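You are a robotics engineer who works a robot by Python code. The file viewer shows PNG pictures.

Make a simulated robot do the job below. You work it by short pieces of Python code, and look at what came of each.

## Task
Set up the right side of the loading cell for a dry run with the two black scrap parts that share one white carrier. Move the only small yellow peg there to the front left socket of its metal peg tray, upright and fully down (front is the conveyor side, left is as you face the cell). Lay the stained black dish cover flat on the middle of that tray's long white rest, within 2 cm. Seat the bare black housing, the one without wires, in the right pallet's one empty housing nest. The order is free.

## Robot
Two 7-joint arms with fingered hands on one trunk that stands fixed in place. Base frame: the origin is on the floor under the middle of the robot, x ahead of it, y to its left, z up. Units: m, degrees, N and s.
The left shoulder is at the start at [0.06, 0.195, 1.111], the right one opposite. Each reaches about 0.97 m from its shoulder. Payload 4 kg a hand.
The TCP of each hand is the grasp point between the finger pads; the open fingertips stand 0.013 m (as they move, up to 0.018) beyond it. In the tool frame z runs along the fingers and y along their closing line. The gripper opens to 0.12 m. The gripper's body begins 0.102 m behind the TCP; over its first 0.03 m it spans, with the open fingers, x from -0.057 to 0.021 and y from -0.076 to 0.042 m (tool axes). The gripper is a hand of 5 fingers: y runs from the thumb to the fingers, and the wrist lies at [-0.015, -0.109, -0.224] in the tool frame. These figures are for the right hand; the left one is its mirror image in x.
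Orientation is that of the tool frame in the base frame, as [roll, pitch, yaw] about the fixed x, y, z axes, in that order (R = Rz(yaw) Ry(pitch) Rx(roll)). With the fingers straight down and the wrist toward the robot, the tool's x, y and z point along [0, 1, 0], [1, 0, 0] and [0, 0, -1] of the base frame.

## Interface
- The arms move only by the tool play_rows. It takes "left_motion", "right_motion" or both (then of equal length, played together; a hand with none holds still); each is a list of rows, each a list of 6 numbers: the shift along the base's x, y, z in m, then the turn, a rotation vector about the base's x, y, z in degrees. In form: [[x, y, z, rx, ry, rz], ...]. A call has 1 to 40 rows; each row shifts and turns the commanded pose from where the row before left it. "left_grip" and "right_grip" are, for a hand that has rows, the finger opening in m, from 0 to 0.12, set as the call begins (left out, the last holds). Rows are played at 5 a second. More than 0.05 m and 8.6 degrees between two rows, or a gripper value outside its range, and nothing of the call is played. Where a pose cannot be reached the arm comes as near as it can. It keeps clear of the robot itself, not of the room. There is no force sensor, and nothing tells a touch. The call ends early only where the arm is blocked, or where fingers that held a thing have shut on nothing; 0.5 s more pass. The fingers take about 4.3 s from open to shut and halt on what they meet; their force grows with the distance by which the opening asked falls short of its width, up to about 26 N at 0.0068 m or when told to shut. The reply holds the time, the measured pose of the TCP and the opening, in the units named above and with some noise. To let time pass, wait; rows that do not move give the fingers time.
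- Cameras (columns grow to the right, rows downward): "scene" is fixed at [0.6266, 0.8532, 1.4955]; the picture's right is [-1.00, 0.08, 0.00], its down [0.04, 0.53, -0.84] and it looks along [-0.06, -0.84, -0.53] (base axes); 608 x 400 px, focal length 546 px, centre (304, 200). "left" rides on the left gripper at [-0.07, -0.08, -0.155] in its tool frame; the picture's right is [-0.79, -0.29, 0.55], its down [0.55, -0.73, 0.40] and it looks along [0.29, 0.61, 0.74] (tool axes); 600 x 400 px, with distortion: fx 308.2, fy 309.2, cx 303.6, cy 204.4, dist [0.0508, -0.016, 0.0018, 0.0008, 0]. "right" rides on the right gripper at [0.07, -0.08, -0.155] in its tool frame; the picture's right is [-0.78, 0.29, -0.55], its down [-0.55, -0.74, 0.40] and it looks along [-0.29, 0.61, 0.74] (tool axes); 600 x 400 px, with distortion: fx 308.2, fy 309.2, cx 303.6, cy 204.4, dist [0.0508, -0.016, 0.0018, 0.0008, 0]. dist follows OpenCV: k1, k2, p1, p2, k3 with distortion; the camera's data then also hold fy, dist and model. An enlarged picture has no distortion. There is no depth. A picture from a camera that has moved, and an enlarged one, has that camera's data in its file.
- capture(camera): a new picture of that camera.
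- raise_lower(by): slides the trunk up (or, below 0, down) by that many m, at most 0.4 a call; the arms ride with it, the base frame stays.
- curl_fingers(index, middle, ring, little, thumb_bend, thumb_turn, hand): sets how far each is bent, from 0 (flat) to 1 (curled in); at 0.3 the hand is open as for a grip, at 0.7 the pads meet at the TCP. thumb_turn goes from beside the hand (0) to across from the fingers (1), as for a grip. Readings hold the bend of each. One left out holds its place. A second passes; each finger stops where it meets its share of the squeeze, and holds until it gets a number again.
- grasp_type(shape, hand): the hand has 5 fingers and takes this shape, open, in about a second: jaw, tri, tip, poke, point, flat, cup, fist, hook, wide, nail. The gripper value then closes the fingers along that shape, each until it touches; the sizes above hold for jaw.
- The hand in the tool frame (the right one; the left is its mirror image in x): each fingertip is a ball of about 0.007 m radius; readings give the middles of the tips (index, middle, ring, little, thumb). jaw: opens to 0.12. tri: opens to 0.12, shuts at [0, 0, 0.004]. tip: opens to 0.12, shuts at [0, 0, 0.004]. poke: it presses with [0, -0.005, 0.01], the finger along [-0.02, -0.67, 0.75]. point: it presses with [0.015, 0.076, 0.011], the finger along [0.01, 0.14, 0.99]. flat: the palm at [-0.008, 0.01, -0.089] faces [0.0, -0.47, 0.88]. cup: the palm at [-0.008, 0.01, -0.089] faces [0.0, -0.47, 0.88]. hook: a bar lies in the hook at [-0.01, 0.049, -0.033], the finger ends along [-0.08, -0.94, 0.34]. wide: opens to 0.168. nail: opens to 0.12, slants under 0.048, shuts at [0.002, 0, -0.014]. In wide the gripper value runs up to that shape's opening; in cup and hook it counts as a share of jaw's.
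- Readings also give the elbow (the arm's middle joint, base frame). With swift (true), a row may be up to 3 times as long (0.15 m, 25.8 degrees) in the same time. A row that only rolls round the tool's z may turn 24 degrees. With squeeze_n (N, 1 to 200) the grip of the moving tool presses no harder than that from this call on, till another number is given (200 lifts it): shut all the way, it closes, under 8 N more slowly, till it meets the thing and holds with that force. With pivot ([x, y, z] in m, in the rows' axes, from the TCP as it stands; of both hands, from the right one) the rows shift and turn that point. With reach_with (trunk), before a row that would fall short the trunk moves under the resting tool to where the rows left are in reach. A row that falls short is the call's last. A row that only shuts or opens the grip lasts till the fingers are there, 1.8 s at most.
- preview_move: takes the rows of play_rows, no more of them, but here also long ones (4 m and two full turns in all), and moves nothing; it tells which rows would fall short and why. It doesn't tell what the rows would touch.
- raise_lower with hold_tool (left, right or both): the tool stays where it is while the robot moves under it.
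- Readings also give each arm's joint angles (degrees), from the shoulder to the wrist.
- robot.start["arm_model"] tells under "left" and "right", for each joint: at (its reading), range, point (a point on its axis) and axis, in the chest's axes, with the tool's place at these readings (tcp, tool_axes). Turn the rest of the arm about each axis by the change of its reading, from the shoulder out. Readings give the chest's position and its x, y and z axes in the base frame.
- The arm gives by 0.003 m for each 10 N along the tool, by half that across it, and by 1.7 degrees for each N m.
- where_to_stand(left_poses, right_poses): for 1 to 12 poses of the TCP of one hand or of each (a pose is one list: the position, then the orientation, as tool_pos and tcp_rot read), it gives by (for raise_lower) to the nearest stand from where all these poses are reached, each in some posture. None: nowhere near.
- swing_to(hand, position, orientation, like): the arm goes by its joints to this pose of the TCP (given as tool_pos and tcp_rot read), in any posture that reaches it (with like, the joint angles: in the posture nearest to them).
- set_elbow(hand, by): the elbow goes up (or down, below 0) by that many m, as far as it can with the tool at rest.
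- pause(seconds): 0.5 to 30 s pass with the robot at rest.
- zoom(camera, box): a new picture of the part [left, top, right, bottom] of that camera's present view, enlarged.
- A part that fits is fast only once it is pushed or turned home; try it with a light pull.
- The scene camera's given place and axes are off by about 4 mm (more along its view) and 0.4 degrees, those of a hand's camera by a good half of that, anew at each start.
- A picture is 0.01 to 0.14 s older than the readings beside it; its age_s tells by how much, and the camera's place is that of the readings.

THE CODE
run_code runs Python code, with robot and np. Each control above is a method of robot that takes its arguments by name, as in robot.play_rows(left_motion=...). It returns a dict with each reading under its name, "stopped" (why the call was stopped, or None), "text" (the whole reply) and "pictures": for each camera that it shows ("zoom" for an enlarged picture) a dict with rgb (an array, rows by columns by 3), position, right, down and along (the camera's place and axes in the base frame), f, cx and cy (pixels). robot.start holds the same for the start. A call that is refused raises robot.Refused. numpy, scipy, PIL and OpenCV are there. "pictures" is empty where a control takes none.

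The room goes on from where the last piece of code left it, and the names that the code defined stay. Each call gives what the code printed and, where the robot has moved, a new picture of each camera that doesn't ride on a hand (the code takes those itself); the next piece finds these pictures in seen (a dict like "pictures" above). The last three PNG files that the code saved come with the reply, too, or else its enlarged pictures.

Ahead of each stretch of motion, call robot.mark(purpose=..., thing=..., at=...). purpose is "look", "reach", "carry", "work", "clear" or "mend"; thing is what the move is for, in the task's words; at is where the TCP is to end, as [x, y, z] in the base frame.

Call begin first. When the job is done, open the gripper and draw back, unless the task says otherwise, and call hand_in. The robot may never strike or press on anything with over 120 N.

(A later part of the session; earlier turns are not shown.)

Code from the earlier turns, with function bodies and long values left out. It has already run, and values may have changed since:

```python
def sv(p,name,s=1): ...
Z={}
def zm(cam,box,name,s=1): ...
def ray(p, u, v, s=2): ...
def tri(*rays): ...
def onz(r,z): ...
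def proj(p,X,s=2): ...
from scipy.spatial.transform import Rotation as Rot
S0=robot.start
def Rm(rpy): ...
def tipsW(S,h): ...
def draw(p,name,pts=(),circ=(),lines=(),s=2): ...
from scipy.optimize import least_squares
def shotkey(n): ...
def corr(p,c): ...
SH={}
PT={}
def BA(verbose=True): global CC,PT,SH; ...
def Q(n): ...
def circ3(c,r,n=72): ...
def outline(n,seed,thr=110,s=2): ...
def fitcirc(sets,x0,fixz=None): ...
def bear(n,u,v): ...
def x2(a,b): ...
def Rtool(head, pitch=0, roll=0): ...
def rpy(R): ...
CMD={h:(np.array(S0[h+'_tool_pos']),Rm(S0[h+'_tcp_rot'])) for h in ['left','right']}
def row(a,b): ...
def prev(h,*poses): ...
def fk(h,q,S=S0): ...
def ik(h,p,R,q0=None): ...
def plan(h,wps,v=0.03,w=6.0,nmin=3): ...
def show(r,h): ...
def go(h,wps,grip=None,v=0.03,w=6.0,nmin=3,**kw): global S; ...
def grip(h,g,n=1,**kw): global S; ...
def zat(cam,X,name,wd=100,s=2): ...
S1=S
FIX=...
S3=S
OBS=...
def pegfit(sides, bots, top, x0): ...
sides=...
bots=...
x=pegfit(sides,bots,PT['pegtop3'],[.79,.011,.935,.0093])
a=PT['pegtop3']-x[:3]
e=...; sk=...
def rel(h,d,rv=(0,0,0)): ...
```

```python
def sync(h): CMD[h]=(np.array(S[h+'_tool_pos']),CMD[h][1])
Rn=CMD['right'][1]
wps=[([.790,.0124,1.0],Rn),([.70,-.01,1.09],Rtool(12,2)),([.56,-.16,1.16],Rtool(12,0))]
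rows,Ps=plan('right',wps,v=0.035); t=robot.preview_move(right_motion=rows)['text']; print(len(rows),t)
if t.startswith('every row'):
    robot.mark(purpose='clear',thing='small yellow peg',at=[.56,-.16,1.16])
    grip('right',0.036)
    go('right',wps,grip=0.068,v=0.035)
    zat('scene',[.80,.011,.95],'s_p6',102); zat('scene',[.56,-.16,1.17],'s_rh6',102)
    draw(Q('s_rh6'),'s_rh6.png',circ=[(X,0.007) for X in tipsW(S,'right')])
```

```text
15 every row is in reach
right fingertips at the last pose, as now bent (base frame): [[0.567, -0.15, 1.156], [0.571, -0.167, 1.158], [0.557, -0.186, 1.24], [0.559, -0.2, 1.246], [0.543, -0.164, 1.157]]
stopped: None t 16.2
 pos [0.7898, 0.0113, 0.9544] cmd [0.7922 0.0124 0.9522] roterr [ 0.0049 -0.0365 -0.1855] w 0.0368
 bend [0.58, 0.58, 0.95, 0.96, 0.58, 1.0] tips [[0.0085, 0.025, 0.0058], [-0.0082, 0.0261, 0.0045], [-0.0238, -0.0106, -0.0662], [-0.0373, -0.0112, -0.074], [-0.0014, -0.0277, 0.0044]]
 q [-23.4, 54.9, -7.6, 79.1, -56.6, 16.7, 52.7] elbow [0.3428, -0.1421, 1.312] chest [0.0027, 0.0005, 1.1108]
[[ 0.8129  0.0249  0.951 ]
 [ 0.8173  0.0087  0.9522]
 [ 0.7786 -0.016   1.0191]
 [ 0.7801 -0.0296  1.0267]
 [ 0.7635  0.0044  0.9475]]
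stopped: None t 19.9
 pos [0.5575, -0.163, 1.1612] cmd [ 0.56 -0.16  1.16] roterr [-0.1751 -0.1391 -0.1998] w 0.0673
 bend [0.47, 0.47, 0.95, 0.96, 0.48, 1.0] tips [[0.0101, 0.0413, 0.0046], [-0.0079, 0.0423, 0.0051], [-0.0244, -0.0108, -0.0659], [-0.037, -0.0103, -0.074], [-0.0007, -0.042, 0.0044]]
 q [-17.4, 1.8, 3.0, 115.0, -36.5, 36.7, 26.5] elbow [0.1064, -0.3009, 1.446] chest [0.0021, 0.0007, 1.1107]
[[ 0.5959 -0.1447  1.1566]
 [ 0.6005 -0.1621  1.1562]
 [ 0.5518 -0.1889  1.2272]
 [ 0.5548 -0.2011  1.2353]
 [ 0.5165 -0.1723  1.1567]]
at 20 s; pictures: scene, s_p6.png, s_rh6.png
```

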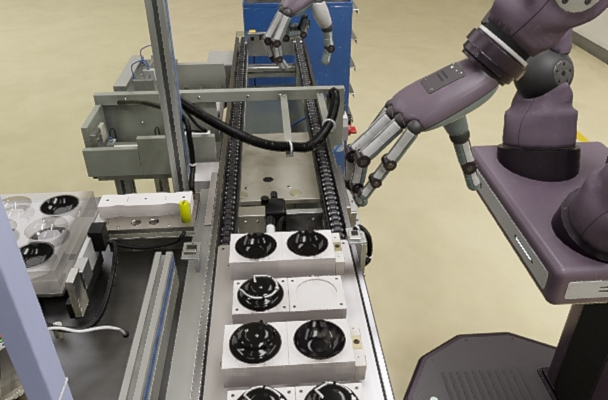

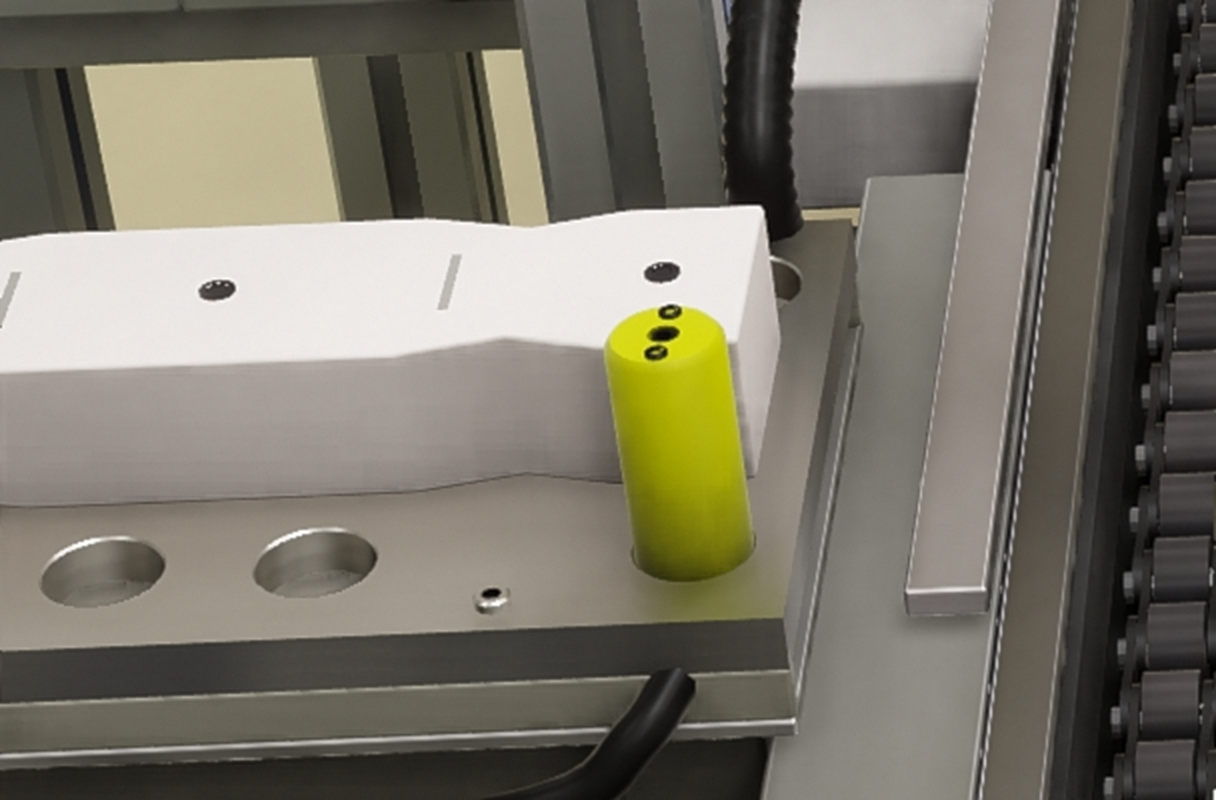

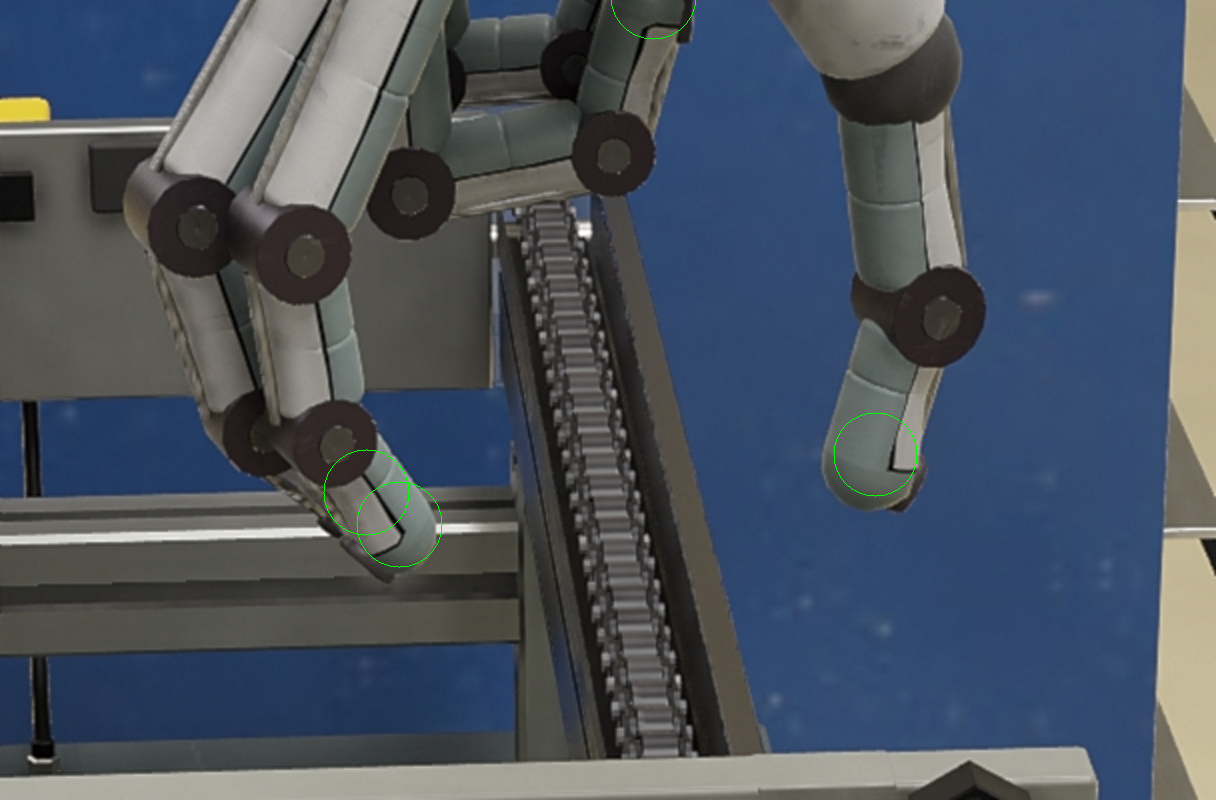

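```python
print('boss top edge',fitcirc([('s_h',[(540,504),(620,499),(450,485),(325,330),(345,262),(400,200),(760,190),(800,235)]),('l_h',[(490,517),(328,390),(345,310),(400,217),(480,160),(560,141),(620,152),(680,195),(345,468),(690,400)])],[.66,.337,.956,.024]))
print('boss foot',fitcirc([('s_h',[(500,557),(560,560),(640,552),(322,405)]),('l_h',[(520,554),(735,350),(600,530)])],[.66,.337,.95,.024]))
a=outline('s_h',(580,450),80); b=outline('l_h',(580,400),120)
print('rim',fitcirc([('s_h',a[a[:,1]>330][::8]),('l_h',b[(b[:,0]+b[:,1])>850][::8])],[.66,.337,.942,.035]))
a=outline('s_d',(600,400),80); b=outline('l_carrier',(600,476),120)
print('dish',fitcirc([('s_d',a[::8]),('l_carrier',b[::4])],[.574,.337,.942,.035]))
print([onz(ray(Q('s_d'),u,v),.9386) for u,v in [(600,728),(1112,698),(995,96),(300,128),(850,102),(170,750)]])
print({k:PT[k] for k in ['car_FL','car_BL','car_BR','hcenter','h2','wh','n_BL','n_BR','n_FL','n_FR']})
print('nest centre',np.mean([PT[k] for k in ['n_BL','n_BR','n_FL','n_FR']],0),'other',np.mean([PT[k] for k in ['m1','m2','m3','m4']],0))
a=outline('s_nest',(330,680),80); b=outline('l_nest',(450,330),120)
print('wired rim',fitcirc([('s_nest',a[a[:,1]>570][::8]),('l_nest',b[(b[:,1]+0.5*b[:,0])>440][::6])],[.654,.233,.934,.035]))
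for n in ['s_h','l_h']:
    im=(np.clip(Z[n]['rgb']/255.,0,1)**0.45*255).astype(np.uint8); q=Q(n); q['rgb']=im
    draw(q,n+'_g.png',lines=[circ3([.661,.3377,.9565],.023)])
```

```text
boss top edge (array([0.6608, 0.3373, 0.9575, 0.023 ]), np.float64(7.133342892598829e-05))
boss foot (array([0.6605, 0.3379, 0.9519, 0.0241]), np.float64(6.153450211059466e-05))
rim (array([0.6606, 0.3376, 0.94  , 0.035 ]), np.float64(0.0002463408408986609))
dish (array([0.5738, 0.3377, 0.942 , 0.0357]), np.float64(0.0001648980297619812))
[array([0.5775, 0.3758, 0.9386]), array([0.5305, 0.3758, 0.9386]), array([0.5308, 0.2995, 0.9386]), array([0.6001, 0.2988, 0.9386]), array([0.5453, 0.2993, 0.9386]), array([0.6166, 0.3755, 0.9386])]
{'car_FL': array([0.5306, 0.3761, 0.9387]), 'car_BL': array([0.7039, 0.3761, 0.9388]), 'car_BR': array([0.7039, 0.2992, 0.9384]), 'hcenter': array([0.6577, 0.3417, 0.9594]), 'h2': array([0.6717, 0.3318, 0.9595]), 'wh': array([0.6528, 0.2377, 0.9508]), 'n_BL': array([0.6039, 0.2619, 0.9315]), 'n_BR': array([0.604 , 0.204 , 0.9313]), 'n_FL': array([0.5341, 0.2619, 0.9313]), 'n_FR': array([0.5341, 0.2039, 0.9311])}
nest centre [0.569  0.2329 0.9313] other [0.6538 0.2329 0.9313]
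wired rim (array([0.6537, 0.2329, 0.9314, 0.035 ]), np.float64(0.00021101051363113868))
at 20 s; pictures: s_h_g.png, l_h_g.png
```

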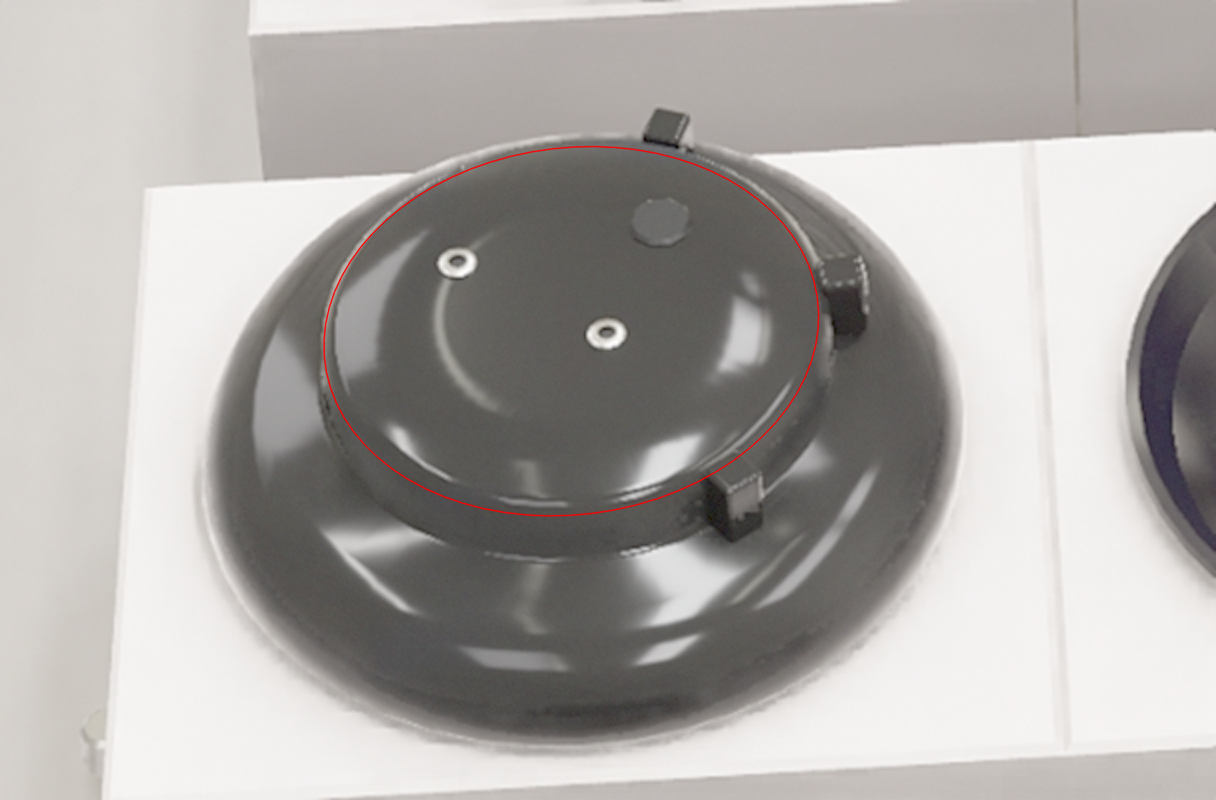

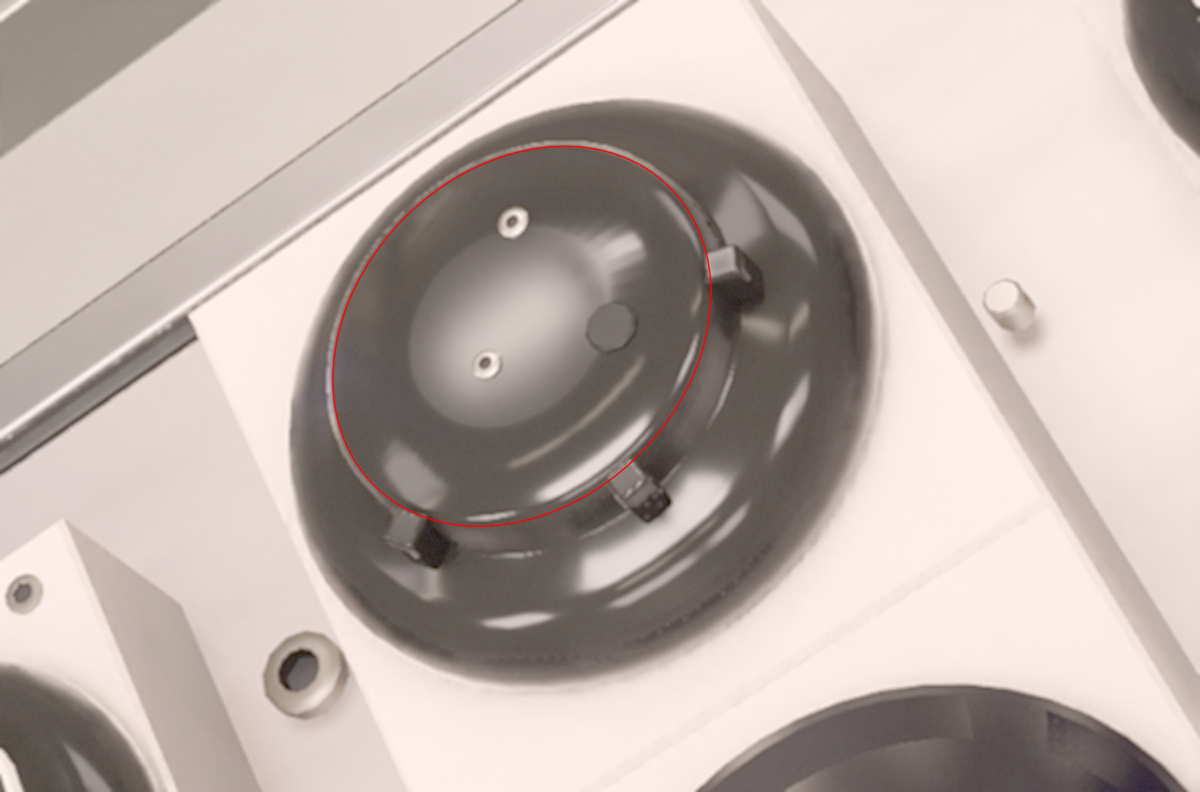

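```python
RH=Rtool(-22,0)
wps=[([.62,.337,1.06],Rtool(-19,0)),([.6602,.3378,.985],RH)]
rows,Ps=plan('left',wps); t=robot.preview_move(left_motion=rows)['text']; print(len(rows),t)
if t.startswith('every row'):
    robot.mark(purpose='reach',thing='bare black housing',at=[.6602,.3378,.9618])
    r=robot.grasp_type(shape='tri',hand='left')
    go('left',wps,grip=0.062)
    zat('scene',[.66,.3376,.965],'s_h1',110); zat('left',[.66,.3376,.965],'l_h1',240)
    SH1=S
    draw(Q('s_h1'),'s_h1.png',circ=[(X,0.007) for X in tipsW(S,'left')])
    draw(Q('l_h1'),'l_h1.png',circ=[(X,0.007) for X in tipsW(S,'left')],pts=[PT['hcenter'],PT['h2'],PT['car_BR']])
```

```text
13 every row is in reach
left fingertips at the last pose, as now bent (base frame): [[0.717, 0.308, 0.98], [0.724, 0.324, 0.98], [0.731, 0.339, 0.985], [0.738, 0.353, 1.003], [0.596, 0.364, 0.983]]
stopped: None t 24.4
 pos [0.6578, 0.3403, 0.9828] cmd [0.6602 0.3378 0.985 ] roterr [-0.2229 -0.0176 -0.0998] w 0.0621
 bend [0.49, 0.49, 0.95, 0.96, 0.49, 1.0] tips [[-0.009, 0.0377, 0.005], [0.0093, 0.0381, 0.0048], [0.0238, -0.0107, -0.065], [0.0378, -0.0106, -0.073], [0.0009, -0.0397, 0.004]]
 q [14.4, 26.7, 5.8, 92.2, -0.8, 27.1, -37.7] elbow [0.2483, 0.3384, 1.3757] chest [0.0028, -0.0006, 1.1105]
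[[0.6893 0.3178 0.9779]
 [0.6966 0.3346 0.978 ]
 [0.6568 0.3666 1.0477]
 [0.6622 0.3796 1.0556]
 [0.6214 0.3561 0.9787]]
at 24 s; pictures: scene, s_h1.png, l_h1.png
```

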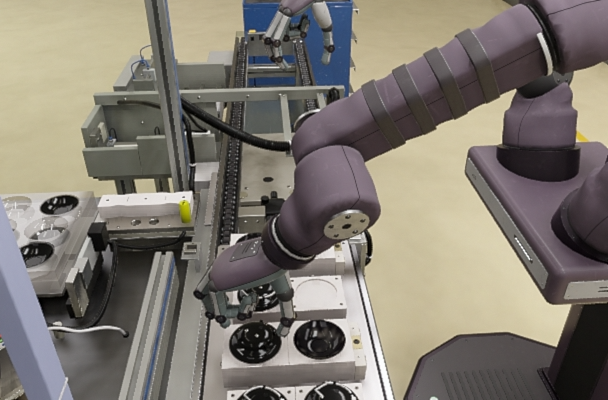

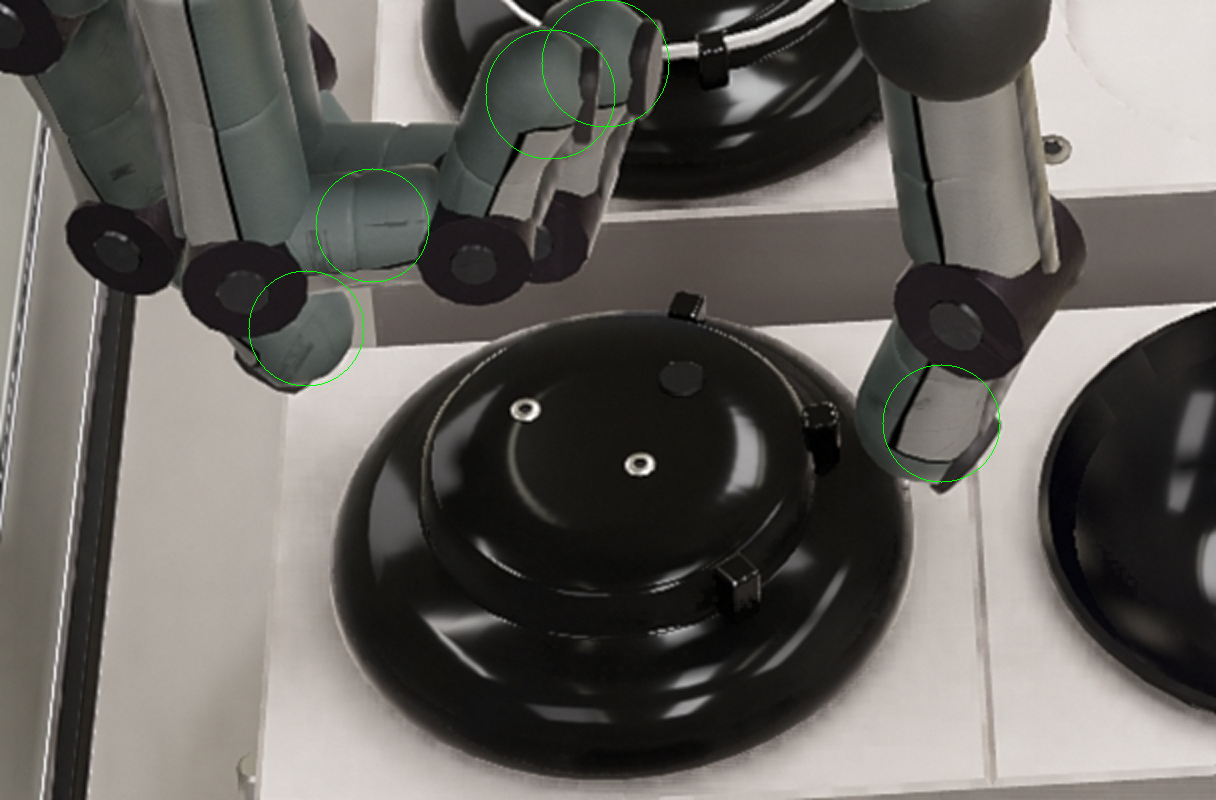

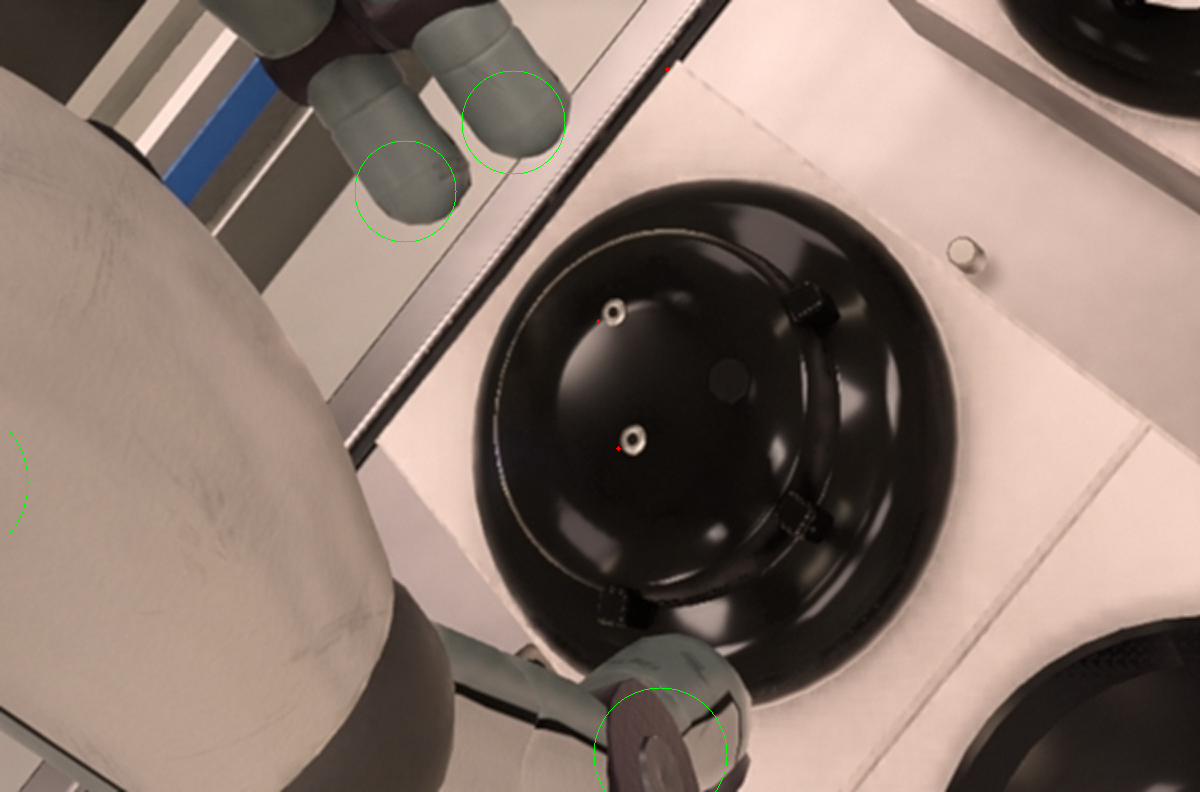

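```python
def camoff(n,Sx,h):
    R=Rm(Sx[h+'_tcp_rot']); p=Z[n]; A=np.stack([p['right'],p['down'],p['along']],1)
    return R.T@(p['position']-np.array(Sx[h+'_tool_pos'])),(R.T@A).T.ravel()
for n,Sx,h in [('l_tips',S0,'left'),('l_p3',S3,'left'),('l_h1',SH1,'left'),('r_tips',S0,'right'),('r_p1',S1,'right'),('r_p3',S3,'right')]: print(n,*camoff(n,Sx,h))
for n in ['l_tips','l_p3','l_p4','l_p5']: print(n,Z[n]['position'],Z[n]['along'])
th=tipsW(SH1,'left')
OBS+=[('l_h1','hcenter',633,439.5),('l_h1','h2',613.5,312),('l_h1','car_BR',679,61),('l_h1','car_BL',376,443),('s_h1','hcenter',639.5,464),('s_h1','h2',525,409.5),('s_h1','n_BL',1052,149)]
FIX+=[('l_h1',th[0],520,108,0.0007),('l_h1',th[1],418,175,0.0007),('s_h1',th[1],296,326,0.0007)]
BA(False)
print({k:PT[k] for k in ['car_FL','car_BL','car_BR','hcenter','h2','wh']}); print(SH)
print('boss',fitcirc([('l_h1',[(497,420),(512,350),(570,270),(660,231),(740,246),(806,400),(680,581),(530,537)])],[.66,.337,.9575,.023],.9575))
draw(Q('l_h1'),'l_h1.png',circ=[(X,0.007) for X in th],pts=[PT['hcenter'],PT['h2'],PT['car_BR']])
```

```text
l_tips [-0.0688 -0.0804 -0.1555] [-0.7836 -0.2924  0.5482  0.5517 -0.7334  0.3973  0.2859  0.6136  0.736 ]
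l_p3 [-0.0694 -0.0812 -0.1541] [-0.7829 -0.2923  0.5493  0.5515 -0.7349  0.3948  0.2883  0.6119  0.7365]
l_h1 [-0.0713 -0.0789 -0.1554] [-0.7841 -0.2914  0.5481  0.5499 -0.7356  0.3956  0.2879  0.6116  0.737 ]
r_tips [ 0.0707 -0.0786 -0.1548] [-0.784   0.2877 -0.5501 -0.5488 -0.7356  0.3974 -0.2902  0.6134  0.7345]
r_p1 [ 0.0699 -0.0801 -0.1548] [-0.7849  0.2911 -0.5469 -0.5488 -0.7361  0.396  -0.2873  0.611   0.7377]
r_p3 [ 0.0712 -0.0769 -0.153 ] [-0.7839  0.2923 -0.5478 -0.5508 -0.7347  0.3961 -0.2868  0.6121  0.7369]
l_tips [0.3844 0.2626 1.3329] [ 0.6118  0.2857 -0.7376]
l_p3 [0.3833 0.2628 1.3317] [ 0.6101  0.2868 -0.7386]
l_p4 [0.3832 0.2627 1.3318] [ 0.6103  0.2867 -0.7385]
l_p5 [0.3832 0.2628 1.3318] [ 0.6102  0.2868 -0.7385]
rms 0.5451349203902932 max 2.1503463001290664
[[-0.0009 -0.0014 -0.0043 -0.0051 -0.0091 -0.0014]
 [ 0.0004 -0.0015  0.0028 -0.002   0.0014  0.0003]
 [ 0.0011 -0.0005  0.0015  0.0001 -0.0002 -0.0001]]
{'car_FL': array([0.53  , 0.3759, 0.9386]), 'car_BL': array([0.7031, 0.376 , 0.9386]), 'car_BR': array([0.7033, 0.2991, 0.9382]), 'hcenter': array([0.657 , 0.3415, 0.9592]), 'h2': array([0.671 , 0.3315, 0.9592]), 'wh': array([0.6523, 0.2377, 0.9507])}
{('l', np.float64(0.3833), np.float64(0.2628), np.float64(1.3317)): array([ 0.    , -0.0003, -0.0001,  0.0019,  0.0004, -0.0009]), ('l', np.float64(0.3844), np.float64(0.2626), np.float64(1.3329)): array([ 0.0004, -0.0001,  0.0002, -0.001 ,  0.0009,  0.0004]), ('l', np.float64(0.5578), np.float64(0.3045), np.float64(1.1383)): array([-0.0004,  0.0005, -0.    , -0.001 , -0.0012,  0.0005]), ('r', np.float64(0.5314), np.float64(-0.0395), np.float64(1.3297)): array([-0.0002,  0.0003,  0.    , -0.0004, -0.0004,  0.0005]), ('r', np.float64(0.6769), np.float64(0.0576), np.float64(1.1152)): array([ 0.0001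,  0.0002, -0.0004, -0.0009, -0.0001, -0.0006]), ('r', np.float64(0.768), np.float64(0.0604), np.float64(1.1325)): array([ 0.0001, -0.0005,  0.0004,  0.0014,  0.0005,  0.0001])}
boss (array([0.6601, 0.3375, 0.9575, 0.0225]), np.float64(0.0001343318761934907))
at 24 s; pictures: l_h1.png
```

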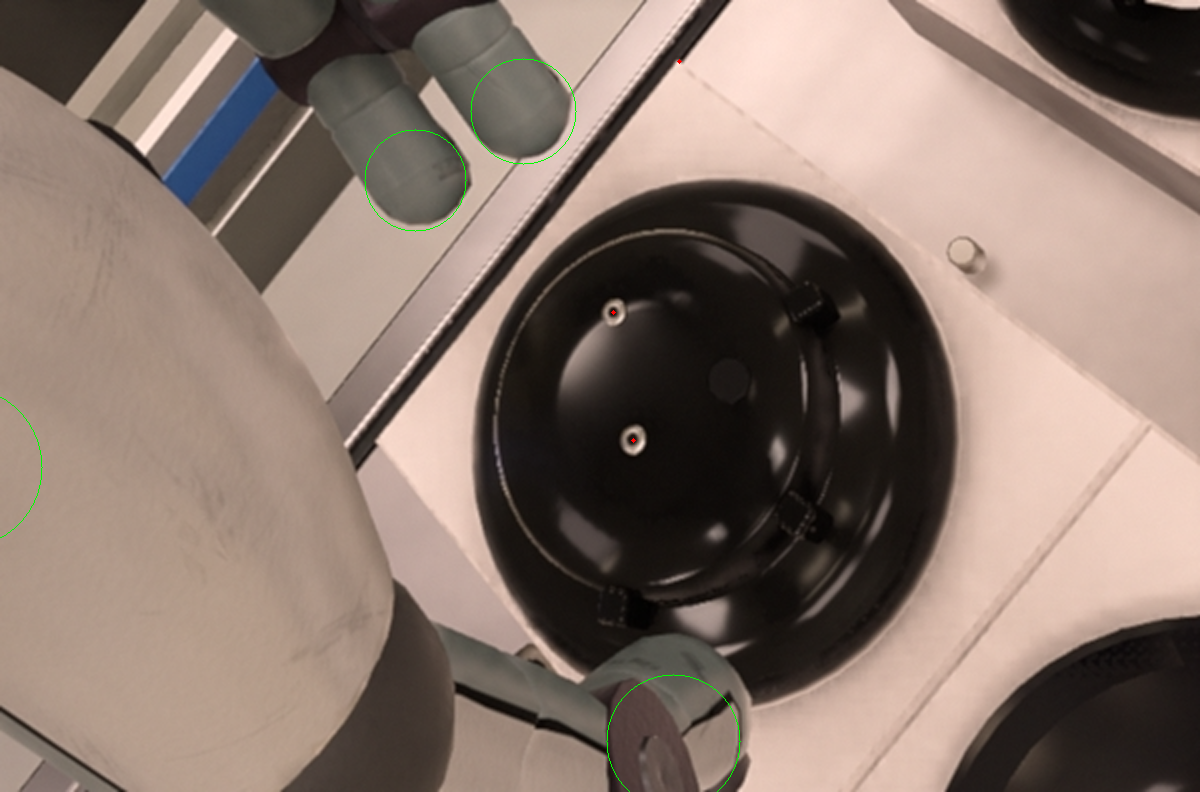

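```python
def orth(A): U,_,Vt=np.linalg.svd(A); return U@Vt
MT={'left':orth(np.array([[-.7839,-.2913,.5484],[.5504,-.735,.3962],[.2877,.6123,.7364]]).T),'right':orth(np.array([[-.7839,.2913,-.5484],[-.5504,-.735,.3962],[-.2877,.6123,.7364]]).T)}
OFF={'left':np.array([-.07,-.08,-.155]),'right':np.array([.07,-.08,-.155])}
def tcpcam(p,h):
    A=orth(np.stack([p['right'],p['down'],p['along']],1)); R=A@MT[h].T
    return p['position']-R@OFF[h],R
def tipsC(n,Sx,h):
    p,R=tcpcam(Z[n],h); return p+np.array(Sx[h+'_fingertips'])@R.T
for n,h,c in [('l_tips','left',[.4644,.3313,1.1771]),('l_p3','left',None),('l_h1','left',[.6602,.3378,.985]),('r_tips','right',[.6099,-.1098,1.1746]),('r_p1','right',[.8823,.013,.99]),('r_p2','right',[.8818,.0112,.955]),('r_p3','right',[.7905,.0112,.972]),('r_p4','right',[.7921,.0126,.9627]),('r_p5','right',[.7922,.0124,.9522])]:
    p,R=tcpcam(Z[n],h); print(n,p,None if c is None else p-c,rpy(R))
tL=tipsC('l_tips',S0,'left'); tR=tipsC('r_tips',S0,'right'); t1=tipsC('r_p1',S1,'right'); th=tipsC('l_h1',SH1,'left')
FIX=[('l_tips',tL[0],722,421,0.0007),('l_tips',tL[1],582,522,0.0007),('l_tips',tL[2],414,590,0.0007),
('r_tips',tR[0],487,467,0.0007),('r_tips',tR[1],589,541,0.0007),('r_tips',tR[2],711,588,0.0007),
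('s_lhand',tL[4],1052,569,0.001),('s_rhand',tR[4],1103,699,0.001),('s_rhand',tR[0],225,752,0.001),('s_lhand',tL[2],203,693,0.001),
('s_p1',t1[0],412,324,0.0007),('s_p1',t1[1],410,265,0.0007),('s_p1',t1[4],769,281,0.0007),('r_p1',t1[1],926,46,0.0007),
('l_h1',th[0],520,108,0.0007),('l_h1',th[1],418,175,0.0007),('s_h1',th[1],296,326,0.0007),('s_h1',th[4],923,417,0.0007)]
BA(False)
print({k:PT[k] for k in ['car_FL','car_BL','car_BR','hcenter','h2','wh','restmid']}); print(list(SH.values()))
print('boss',fitcirc([('l_h1',[(497,420),(512,350),(570,270),(660,231),(740,246),(806,400),(680,581),(530,537)])],[.66,.337,.9575,.023],.9575))
print(th)
```

```text
l_tips [0.4643 0.3322 1.1777] [-0.0001  0.0009  0.0006] [-179.9556    0.1386   89.9797]
l_p3 [0.4628 0.3326 1.1764] None [-179.8524    0.1162   90.058 ]
l_h1 [0.6582 0.3387 0.9831] [-0.002   0.0009 -0.0019] [179.9474   0.2054  67.9284]
r_tips [ 0.6115 -0.1095  1.1747] [0.0016 0.0003 0.0001] [179.9541  -0.0349  89.9408]
r_p1 [0.8812 0.0128 0.9902] [-0.0011 -0.0002  0.0002] [171.9782   0.0056 101.9451]
r_p2 [0.8809 0.0103 0.9547] [-0.0009 -0.0009 -0.0003] [171.959    0.0164 101.9899]
r_p3 [0.7904 0.0101 0.9731] [-0.0001 -0.0011  0.0011] [171.8342  -0.0226 101.9554]
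r_p4 [0.7907 0.0115 0.9628] [-0.0014 -0.0011  0.0001] [174.8548  -0.7287 102.0704]
r_p5 [0.7918 0.012  0.9535] [-0.0004 -0.0004  0.0013] [174.7912  -0.7439 101.9492]
rms 0.545020685709614 max 2.027559243148384
[[-0.0001 -0.0018 -0.0032 -0.0052 -0.0104 -0.0025]
 [-0.0001 -0.0021  0.0031 -0.0032  0.003  -0.0004]
 [ 0.0013 -0.0013  0.0016 -0.0011 -0.001  -0.0014]]
{'car_FL': array([0.53  , 0.3755, 0.9394]), 'car_BL': array([0.7028, 0.3756, 0.9389]), 'car_BR': array([0.703 , 0.2989, 0.9386]), 'hcenter': array([0.6568, 0.3412, 0.9596]), 'h2': array([0.6708, 0.3312, 0.9596]), 'wh': array([0.6522, 0.2376, 0.9513]), 'restmid': array([ 0.8675, -0.0267,  0.9497])}
[array([ 0.    , -0.0004, -0.0001,  0.0019,  0.0002, -0.0011]), array([ 0.0002, -0.0002,  0.0003, -0.0009,  0.001 ,  0.0003]), array([-0.0002,  0.0005, -0.0001, -0.0013, -0.0007,  0.0006]), array([-0.    , -0.    , -0.    , -0.0002, -0.0002,  0.0003]), array([ 0.0001,  0.0003, -0.0004, -0.0012, -0.0002, -0.0007]), array([-0.    , -0.0003,  0.0005,  0.0012,  0.0003,  0.0002])]
boss (array([0.6602, 0.3373, 0.9575, 0.0225]), np.float64(0.00013609927792558076))
[[0.6897 0.3162 0.9782]
 [0.697  0.333  0.9783]
 [0.6572 0.3651 1.048 ]
 [0.6626 0.378  1.056 ]
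 [0.6217 0.3545 0.9791]]
at 24 s; pictures: none, as the robot has not moved
```

```python
robot.mark(purpose='reach',thing='bare black housing',at=[.6597,.3374,.962])
go('left',[rel('left',[.0014,-.0012,-.0212])],v=0.008)
grip('left',0.0,squeeze_n=8); SH2=S
zat('scene',[.66,.3376,.96],'s_h2',110); zat('left',[.66,.3376,.96],'l_h2',240)
print(tcpcam(Z['l_h2'],'left')[0]); print(tipsC('l_h2',S,'left'))
```

```text
stopped: None t 25.6
 pos [0.6577, 0.3383, 0.9648] cmd [0.6616 0.3366 0.9638] roterr [-0.2229 -0.0176 -0.0998] w 0.0621
 bend [0.49, 0.49, 0.95, 0.96, 0.49, 1.0] tips [[-0.009, 0.0377, 0.005], [0.0093, 0.0381, 0.0048], [0.0238, -0.0107, -0.065], [0.0378, -0.0106, -0.073], [0.0009, -0.0397, 0.004]]
 q [14.9, 28.1, 5.8, 93.0, -0.6, 25.0, -38.3] elbow [0.2557, 0.339, 1.37] chest [0.0029, -0.0006, 1.1106]
[[0.6892 0.3158 0.9599]
 [0.6965 0.3326 0.96  ]
 [0.6567 0.3646 1.0297]
 [0.6621 0.3776 1.0376]
 [0.6213 0.3541 0.9607]]
stopped: None t 27.5
 pos [0.6593, 0.3378, 0.9646] cmd [0.6616 0.3366 0.9638] roterr [-0.2229 -0.0176 -0.0998] w 0.0412
 bend [0.57, 0.57, 1.0, 1.0, 0.56, 1.0] tips [[-0.0098, 0.0257, 0.0049], [0.009, 0.0257, 0.0048], [0.0238, -0.0085, -0.0742], [0.0372, -0.0085, -0.0816], [-0.0006, -0.0318, 0.0042]]
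 q [14.8, 28.1, 5.8, 92.9, -0.6, 25.0, -38.3] elbow [0.2548, 0.3403, 1.3694] chest [0.0029, -0.0007, 1.1106]
[[0.6794 0.319  0.9598]
 [0.6865 0.3365 0.9598]
 [0.6604 0.3633 1.0387]
 [0.6654 0.3758 1.0461]
 [0.6296 0.3492 0.9603]]
[0.6606 0.3369 0.966 ]
[[0.6807 0.3182 0.9612]
 [0.6878 0.3356 0.9613]
 [0.6615 0.3625 1.0401]
 [0.6665 0.375  1.0474]
 [0.6309 0.3483 0.9617]]
at 28 s; pictures: scene, s_h2.png, l_h2.png
```

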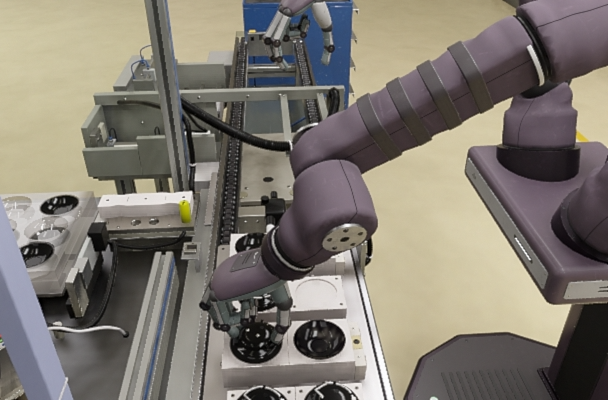

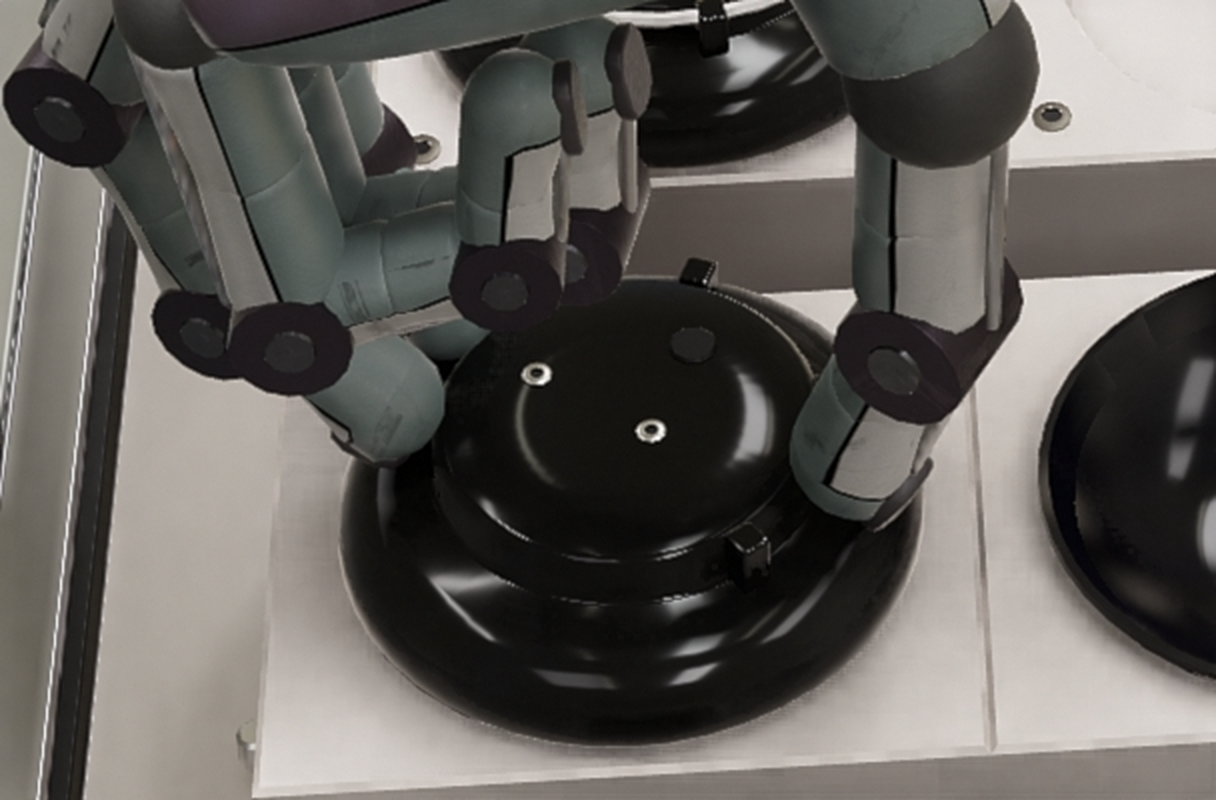

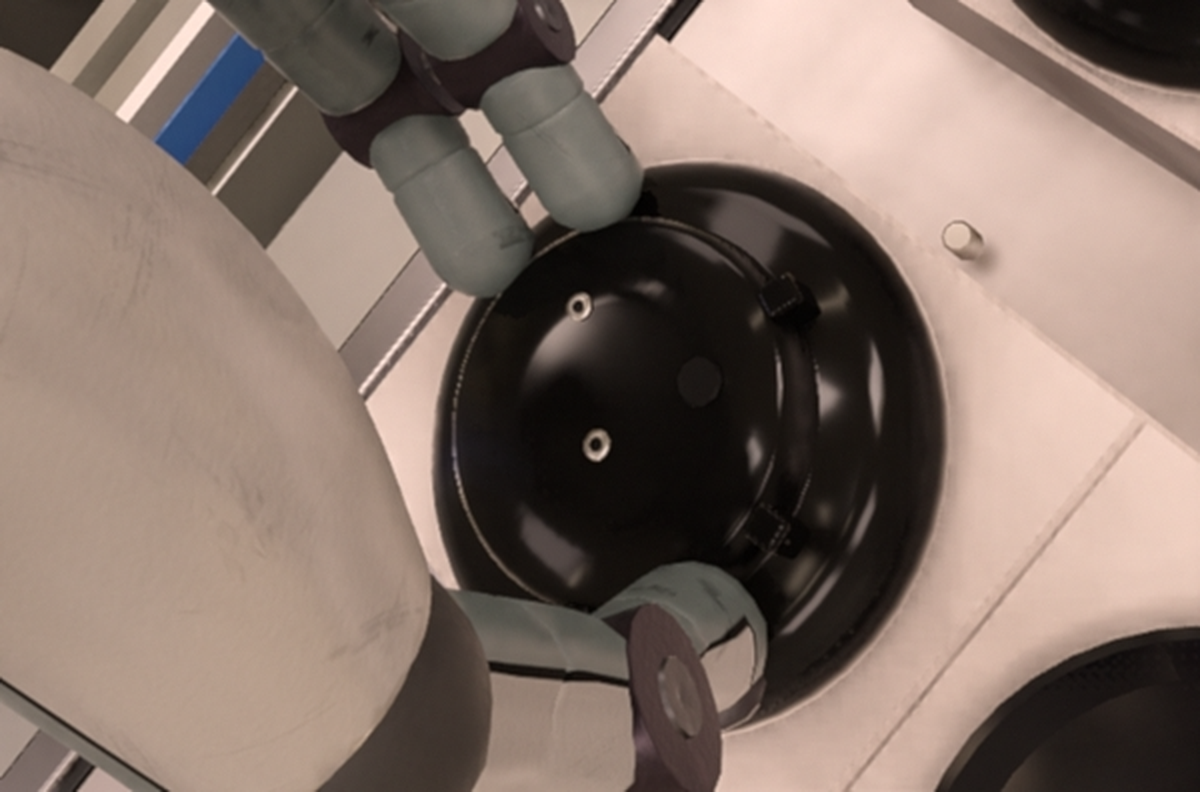

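```python
print('mid',tri(ray(Q('s_h2'),387,402),ray(Q('l_h2'),478,243)))
print('thumb',tri(ray(Q('s_h2'),856,455),ray(Q('l_h2'),693,637)))
print('hc',tri(ray(Q('s_h2'),650,430.5),ray(Q('l_h2'),596.5,445)),'h2',tri(ray(Q('s_h2'),536,374),ray(Q('l_h2'),580,306)))
print('carBR',onz(ray(Q('l_h2'),655,35),.9386))
zat('right',[.66,.3376,.96],'r_h2',110)
```

```text
mid (array([0.6878, 0.3354, 0.9616]), [0.0009, 0.0009])
thumb (array([0.6317, 0.3478, 0.9614]), [0.001, 0.001])
hc (array([0.656 , 0.3417, 0.9608]), [0.0007, 0.0007]) h2 (array([0.6699, 0.3316, 0.961 ]), [0.0007, 0.0007])
carBR [0.7054 0.2992 0.9386]
at 28 s; pictures: r_h2.png
```

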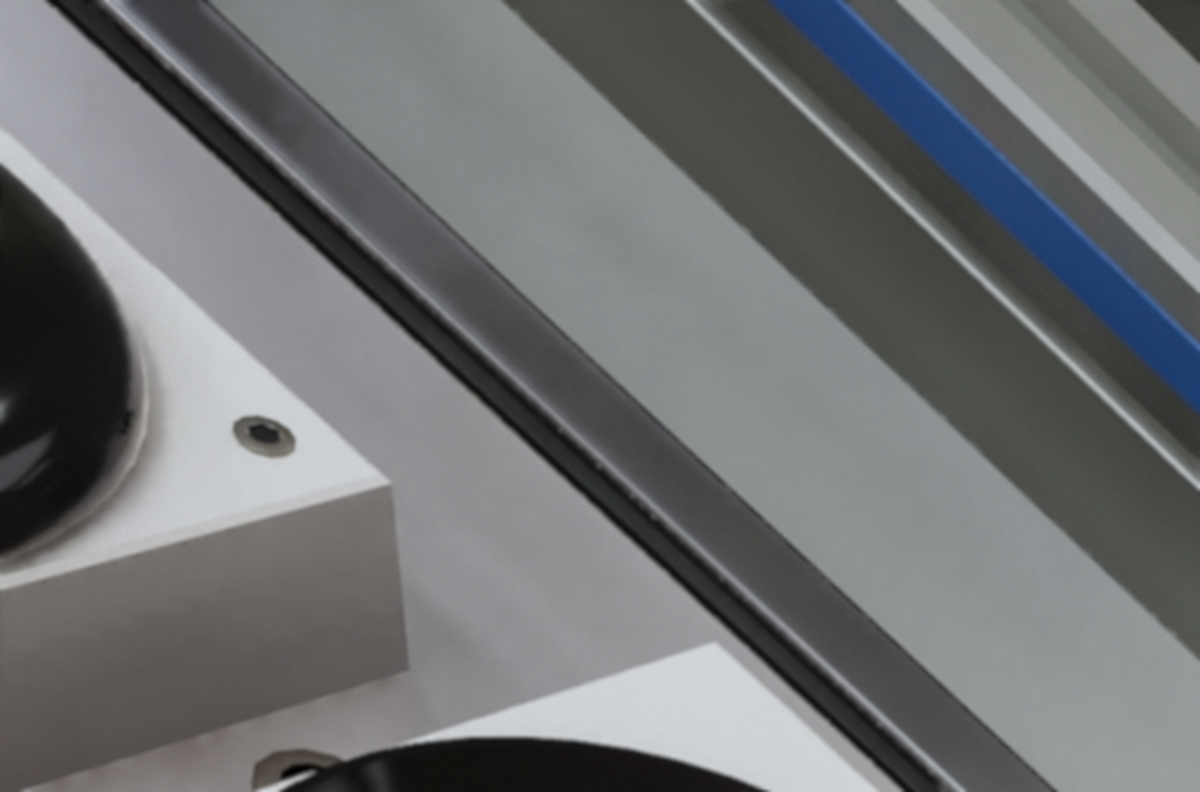

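```python
robot.mark(purpose='carry',thing='bare black housing',at=[.569,.233,.956])
go('left',[rel('left',[0,0,.016])],v=0.005)
zat('scene',[.66,.3376,.97],'s_h3',110); zat('left',[.66,.3376,.976],'l_h3',240)
print(tcpcam(Z['l_h3'],'left')[0],Z['l_h3']['cx'],Z['l_h3']['cy'],Z['l_h2']['cx'],Z['l_h2']['cy'])
```

```text
stopped: None t 29.0
 pos [0.6599, 0.3373, 0.9811] cmd [0.6616 0.3366 0.9798] roterr [-0.2229 -0.0176 -0.0998] w 0.0314
 bend [0.6, 0.6, 1.0, 1.0, 0.58, 1.0] tips [[-0.0094, 0.0206, 0.005], [0.009, 0.0218, 0.0054], [0.0239, -0.0061, -0.0771], [0.0381, -0.0067, -0.0843], [0.0004, -0.0283, 0.0039]]
 q [14.1, 27.0, 5.6, 92.2, -1.0, 26.8, -37.4] elbow [0.2459, 0.3373, 1.3742] chest [0.0028, -0.0005, 1.1105]
[[0.6755 0.3208 0.9762]
 [0.6835 0.3374 0.9757]
 [0.6632 0.362  1.0581]
 [0.668  0.3754 1.0653]
 [0.6338 0.3483 0.9771]]
[0.6602 0.3373 0.9809] 264.6 11.1 262.2 8.5
at 29 s; pictures: scene, s_h3.png, l_h3.png
```

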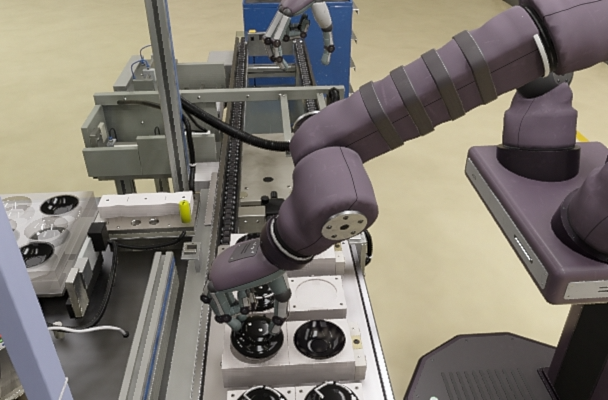

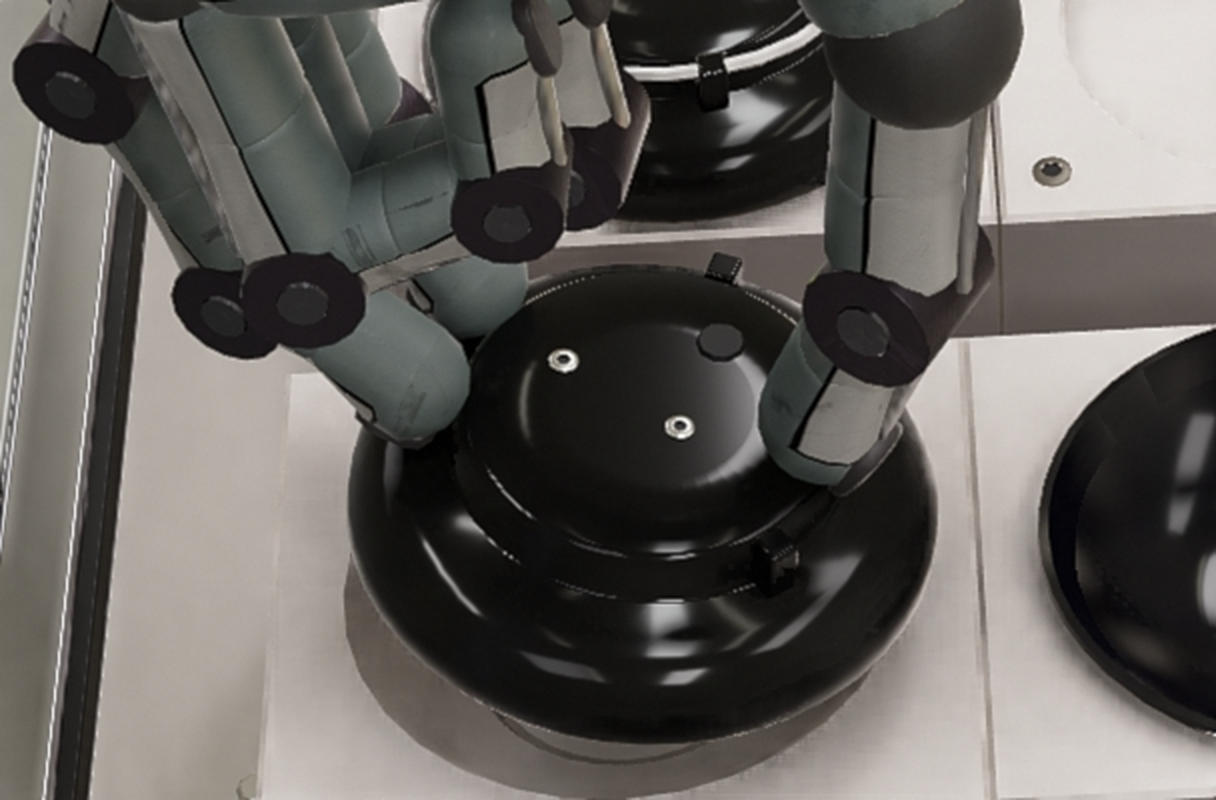

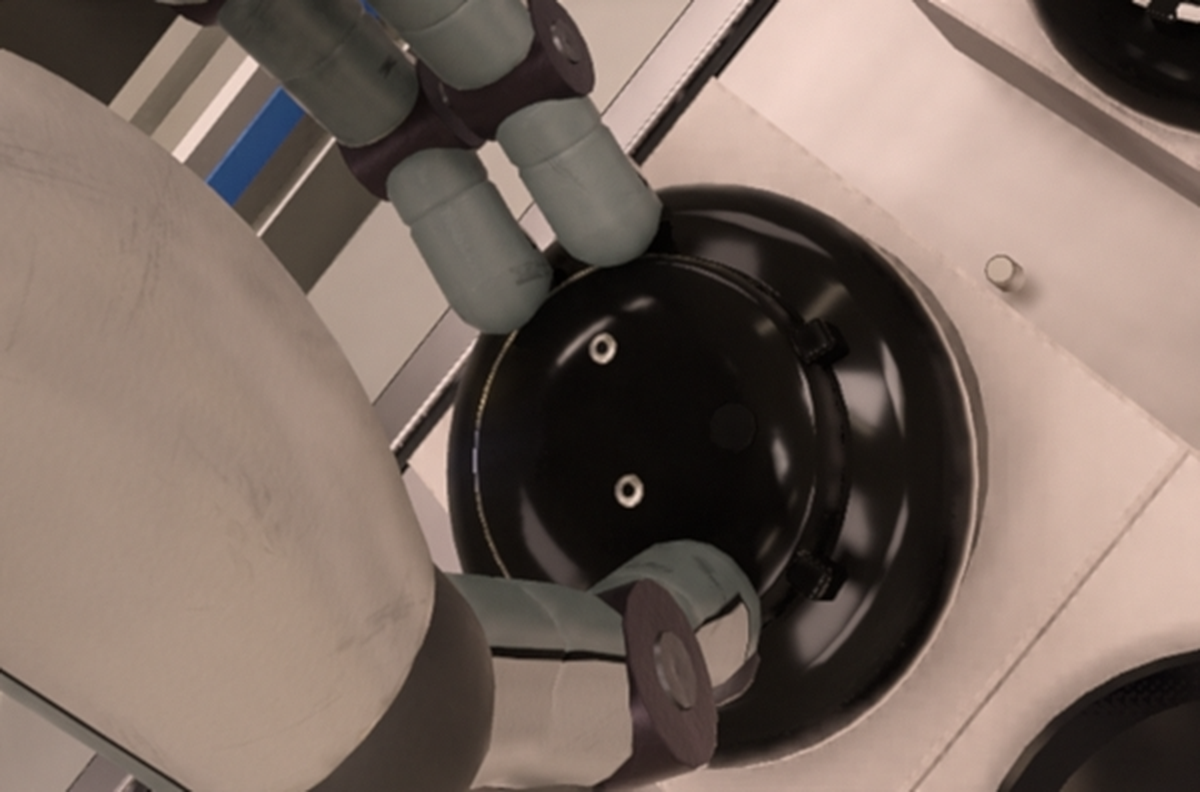

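```python
SH3=S
A0=np.array([tri(ray(Q('s_h1'),*a),ray(Q('l_h1'),*b))[0] for a,b in [((639.5,464),(633,439.5)),((525,409.5),(613.5,312)),((682,378),(729,380))]])
A3=np.array([tri(ray(Q('s_h3'),*a),ray(Q('l_h3'),*b))[0] for a,b in [((679,427),(629,490)),((563,360.5),(603,347.5)),((719,341),(733,427))]])
print(A0,A3,sep='\n')
for A in (A0,A3):
    n=np.cross(A[2]-A[0],A[1]-A[0]); n/=np.linalg.norm(n); print(n)
zat('scene',[.66,.3376,.97],'s_h3b',102); zat('left',[.66,.3376,.976],'l_h3b',240)
f=robot.capture(camera='right')['pictures']['right']; sv(f,'r_full2.png',2)
```

```text
[[0.6568 0.3411 0.9596]
 [0.6708 0.3312 0.9596]
 [0.6517 0.3272 0.9595]]
[[0.6518 0.3437 0.9722]
 [0.6656 0.3338 0.9741]
 [0.6469 0.3298 0.9719]]
[-0.003  -0.0115  0.9999]
[-0.1236  0.0219  0.9921]
at 29 s; pictures: s_h3b.png, l_h3b.png, r_full2.png
```

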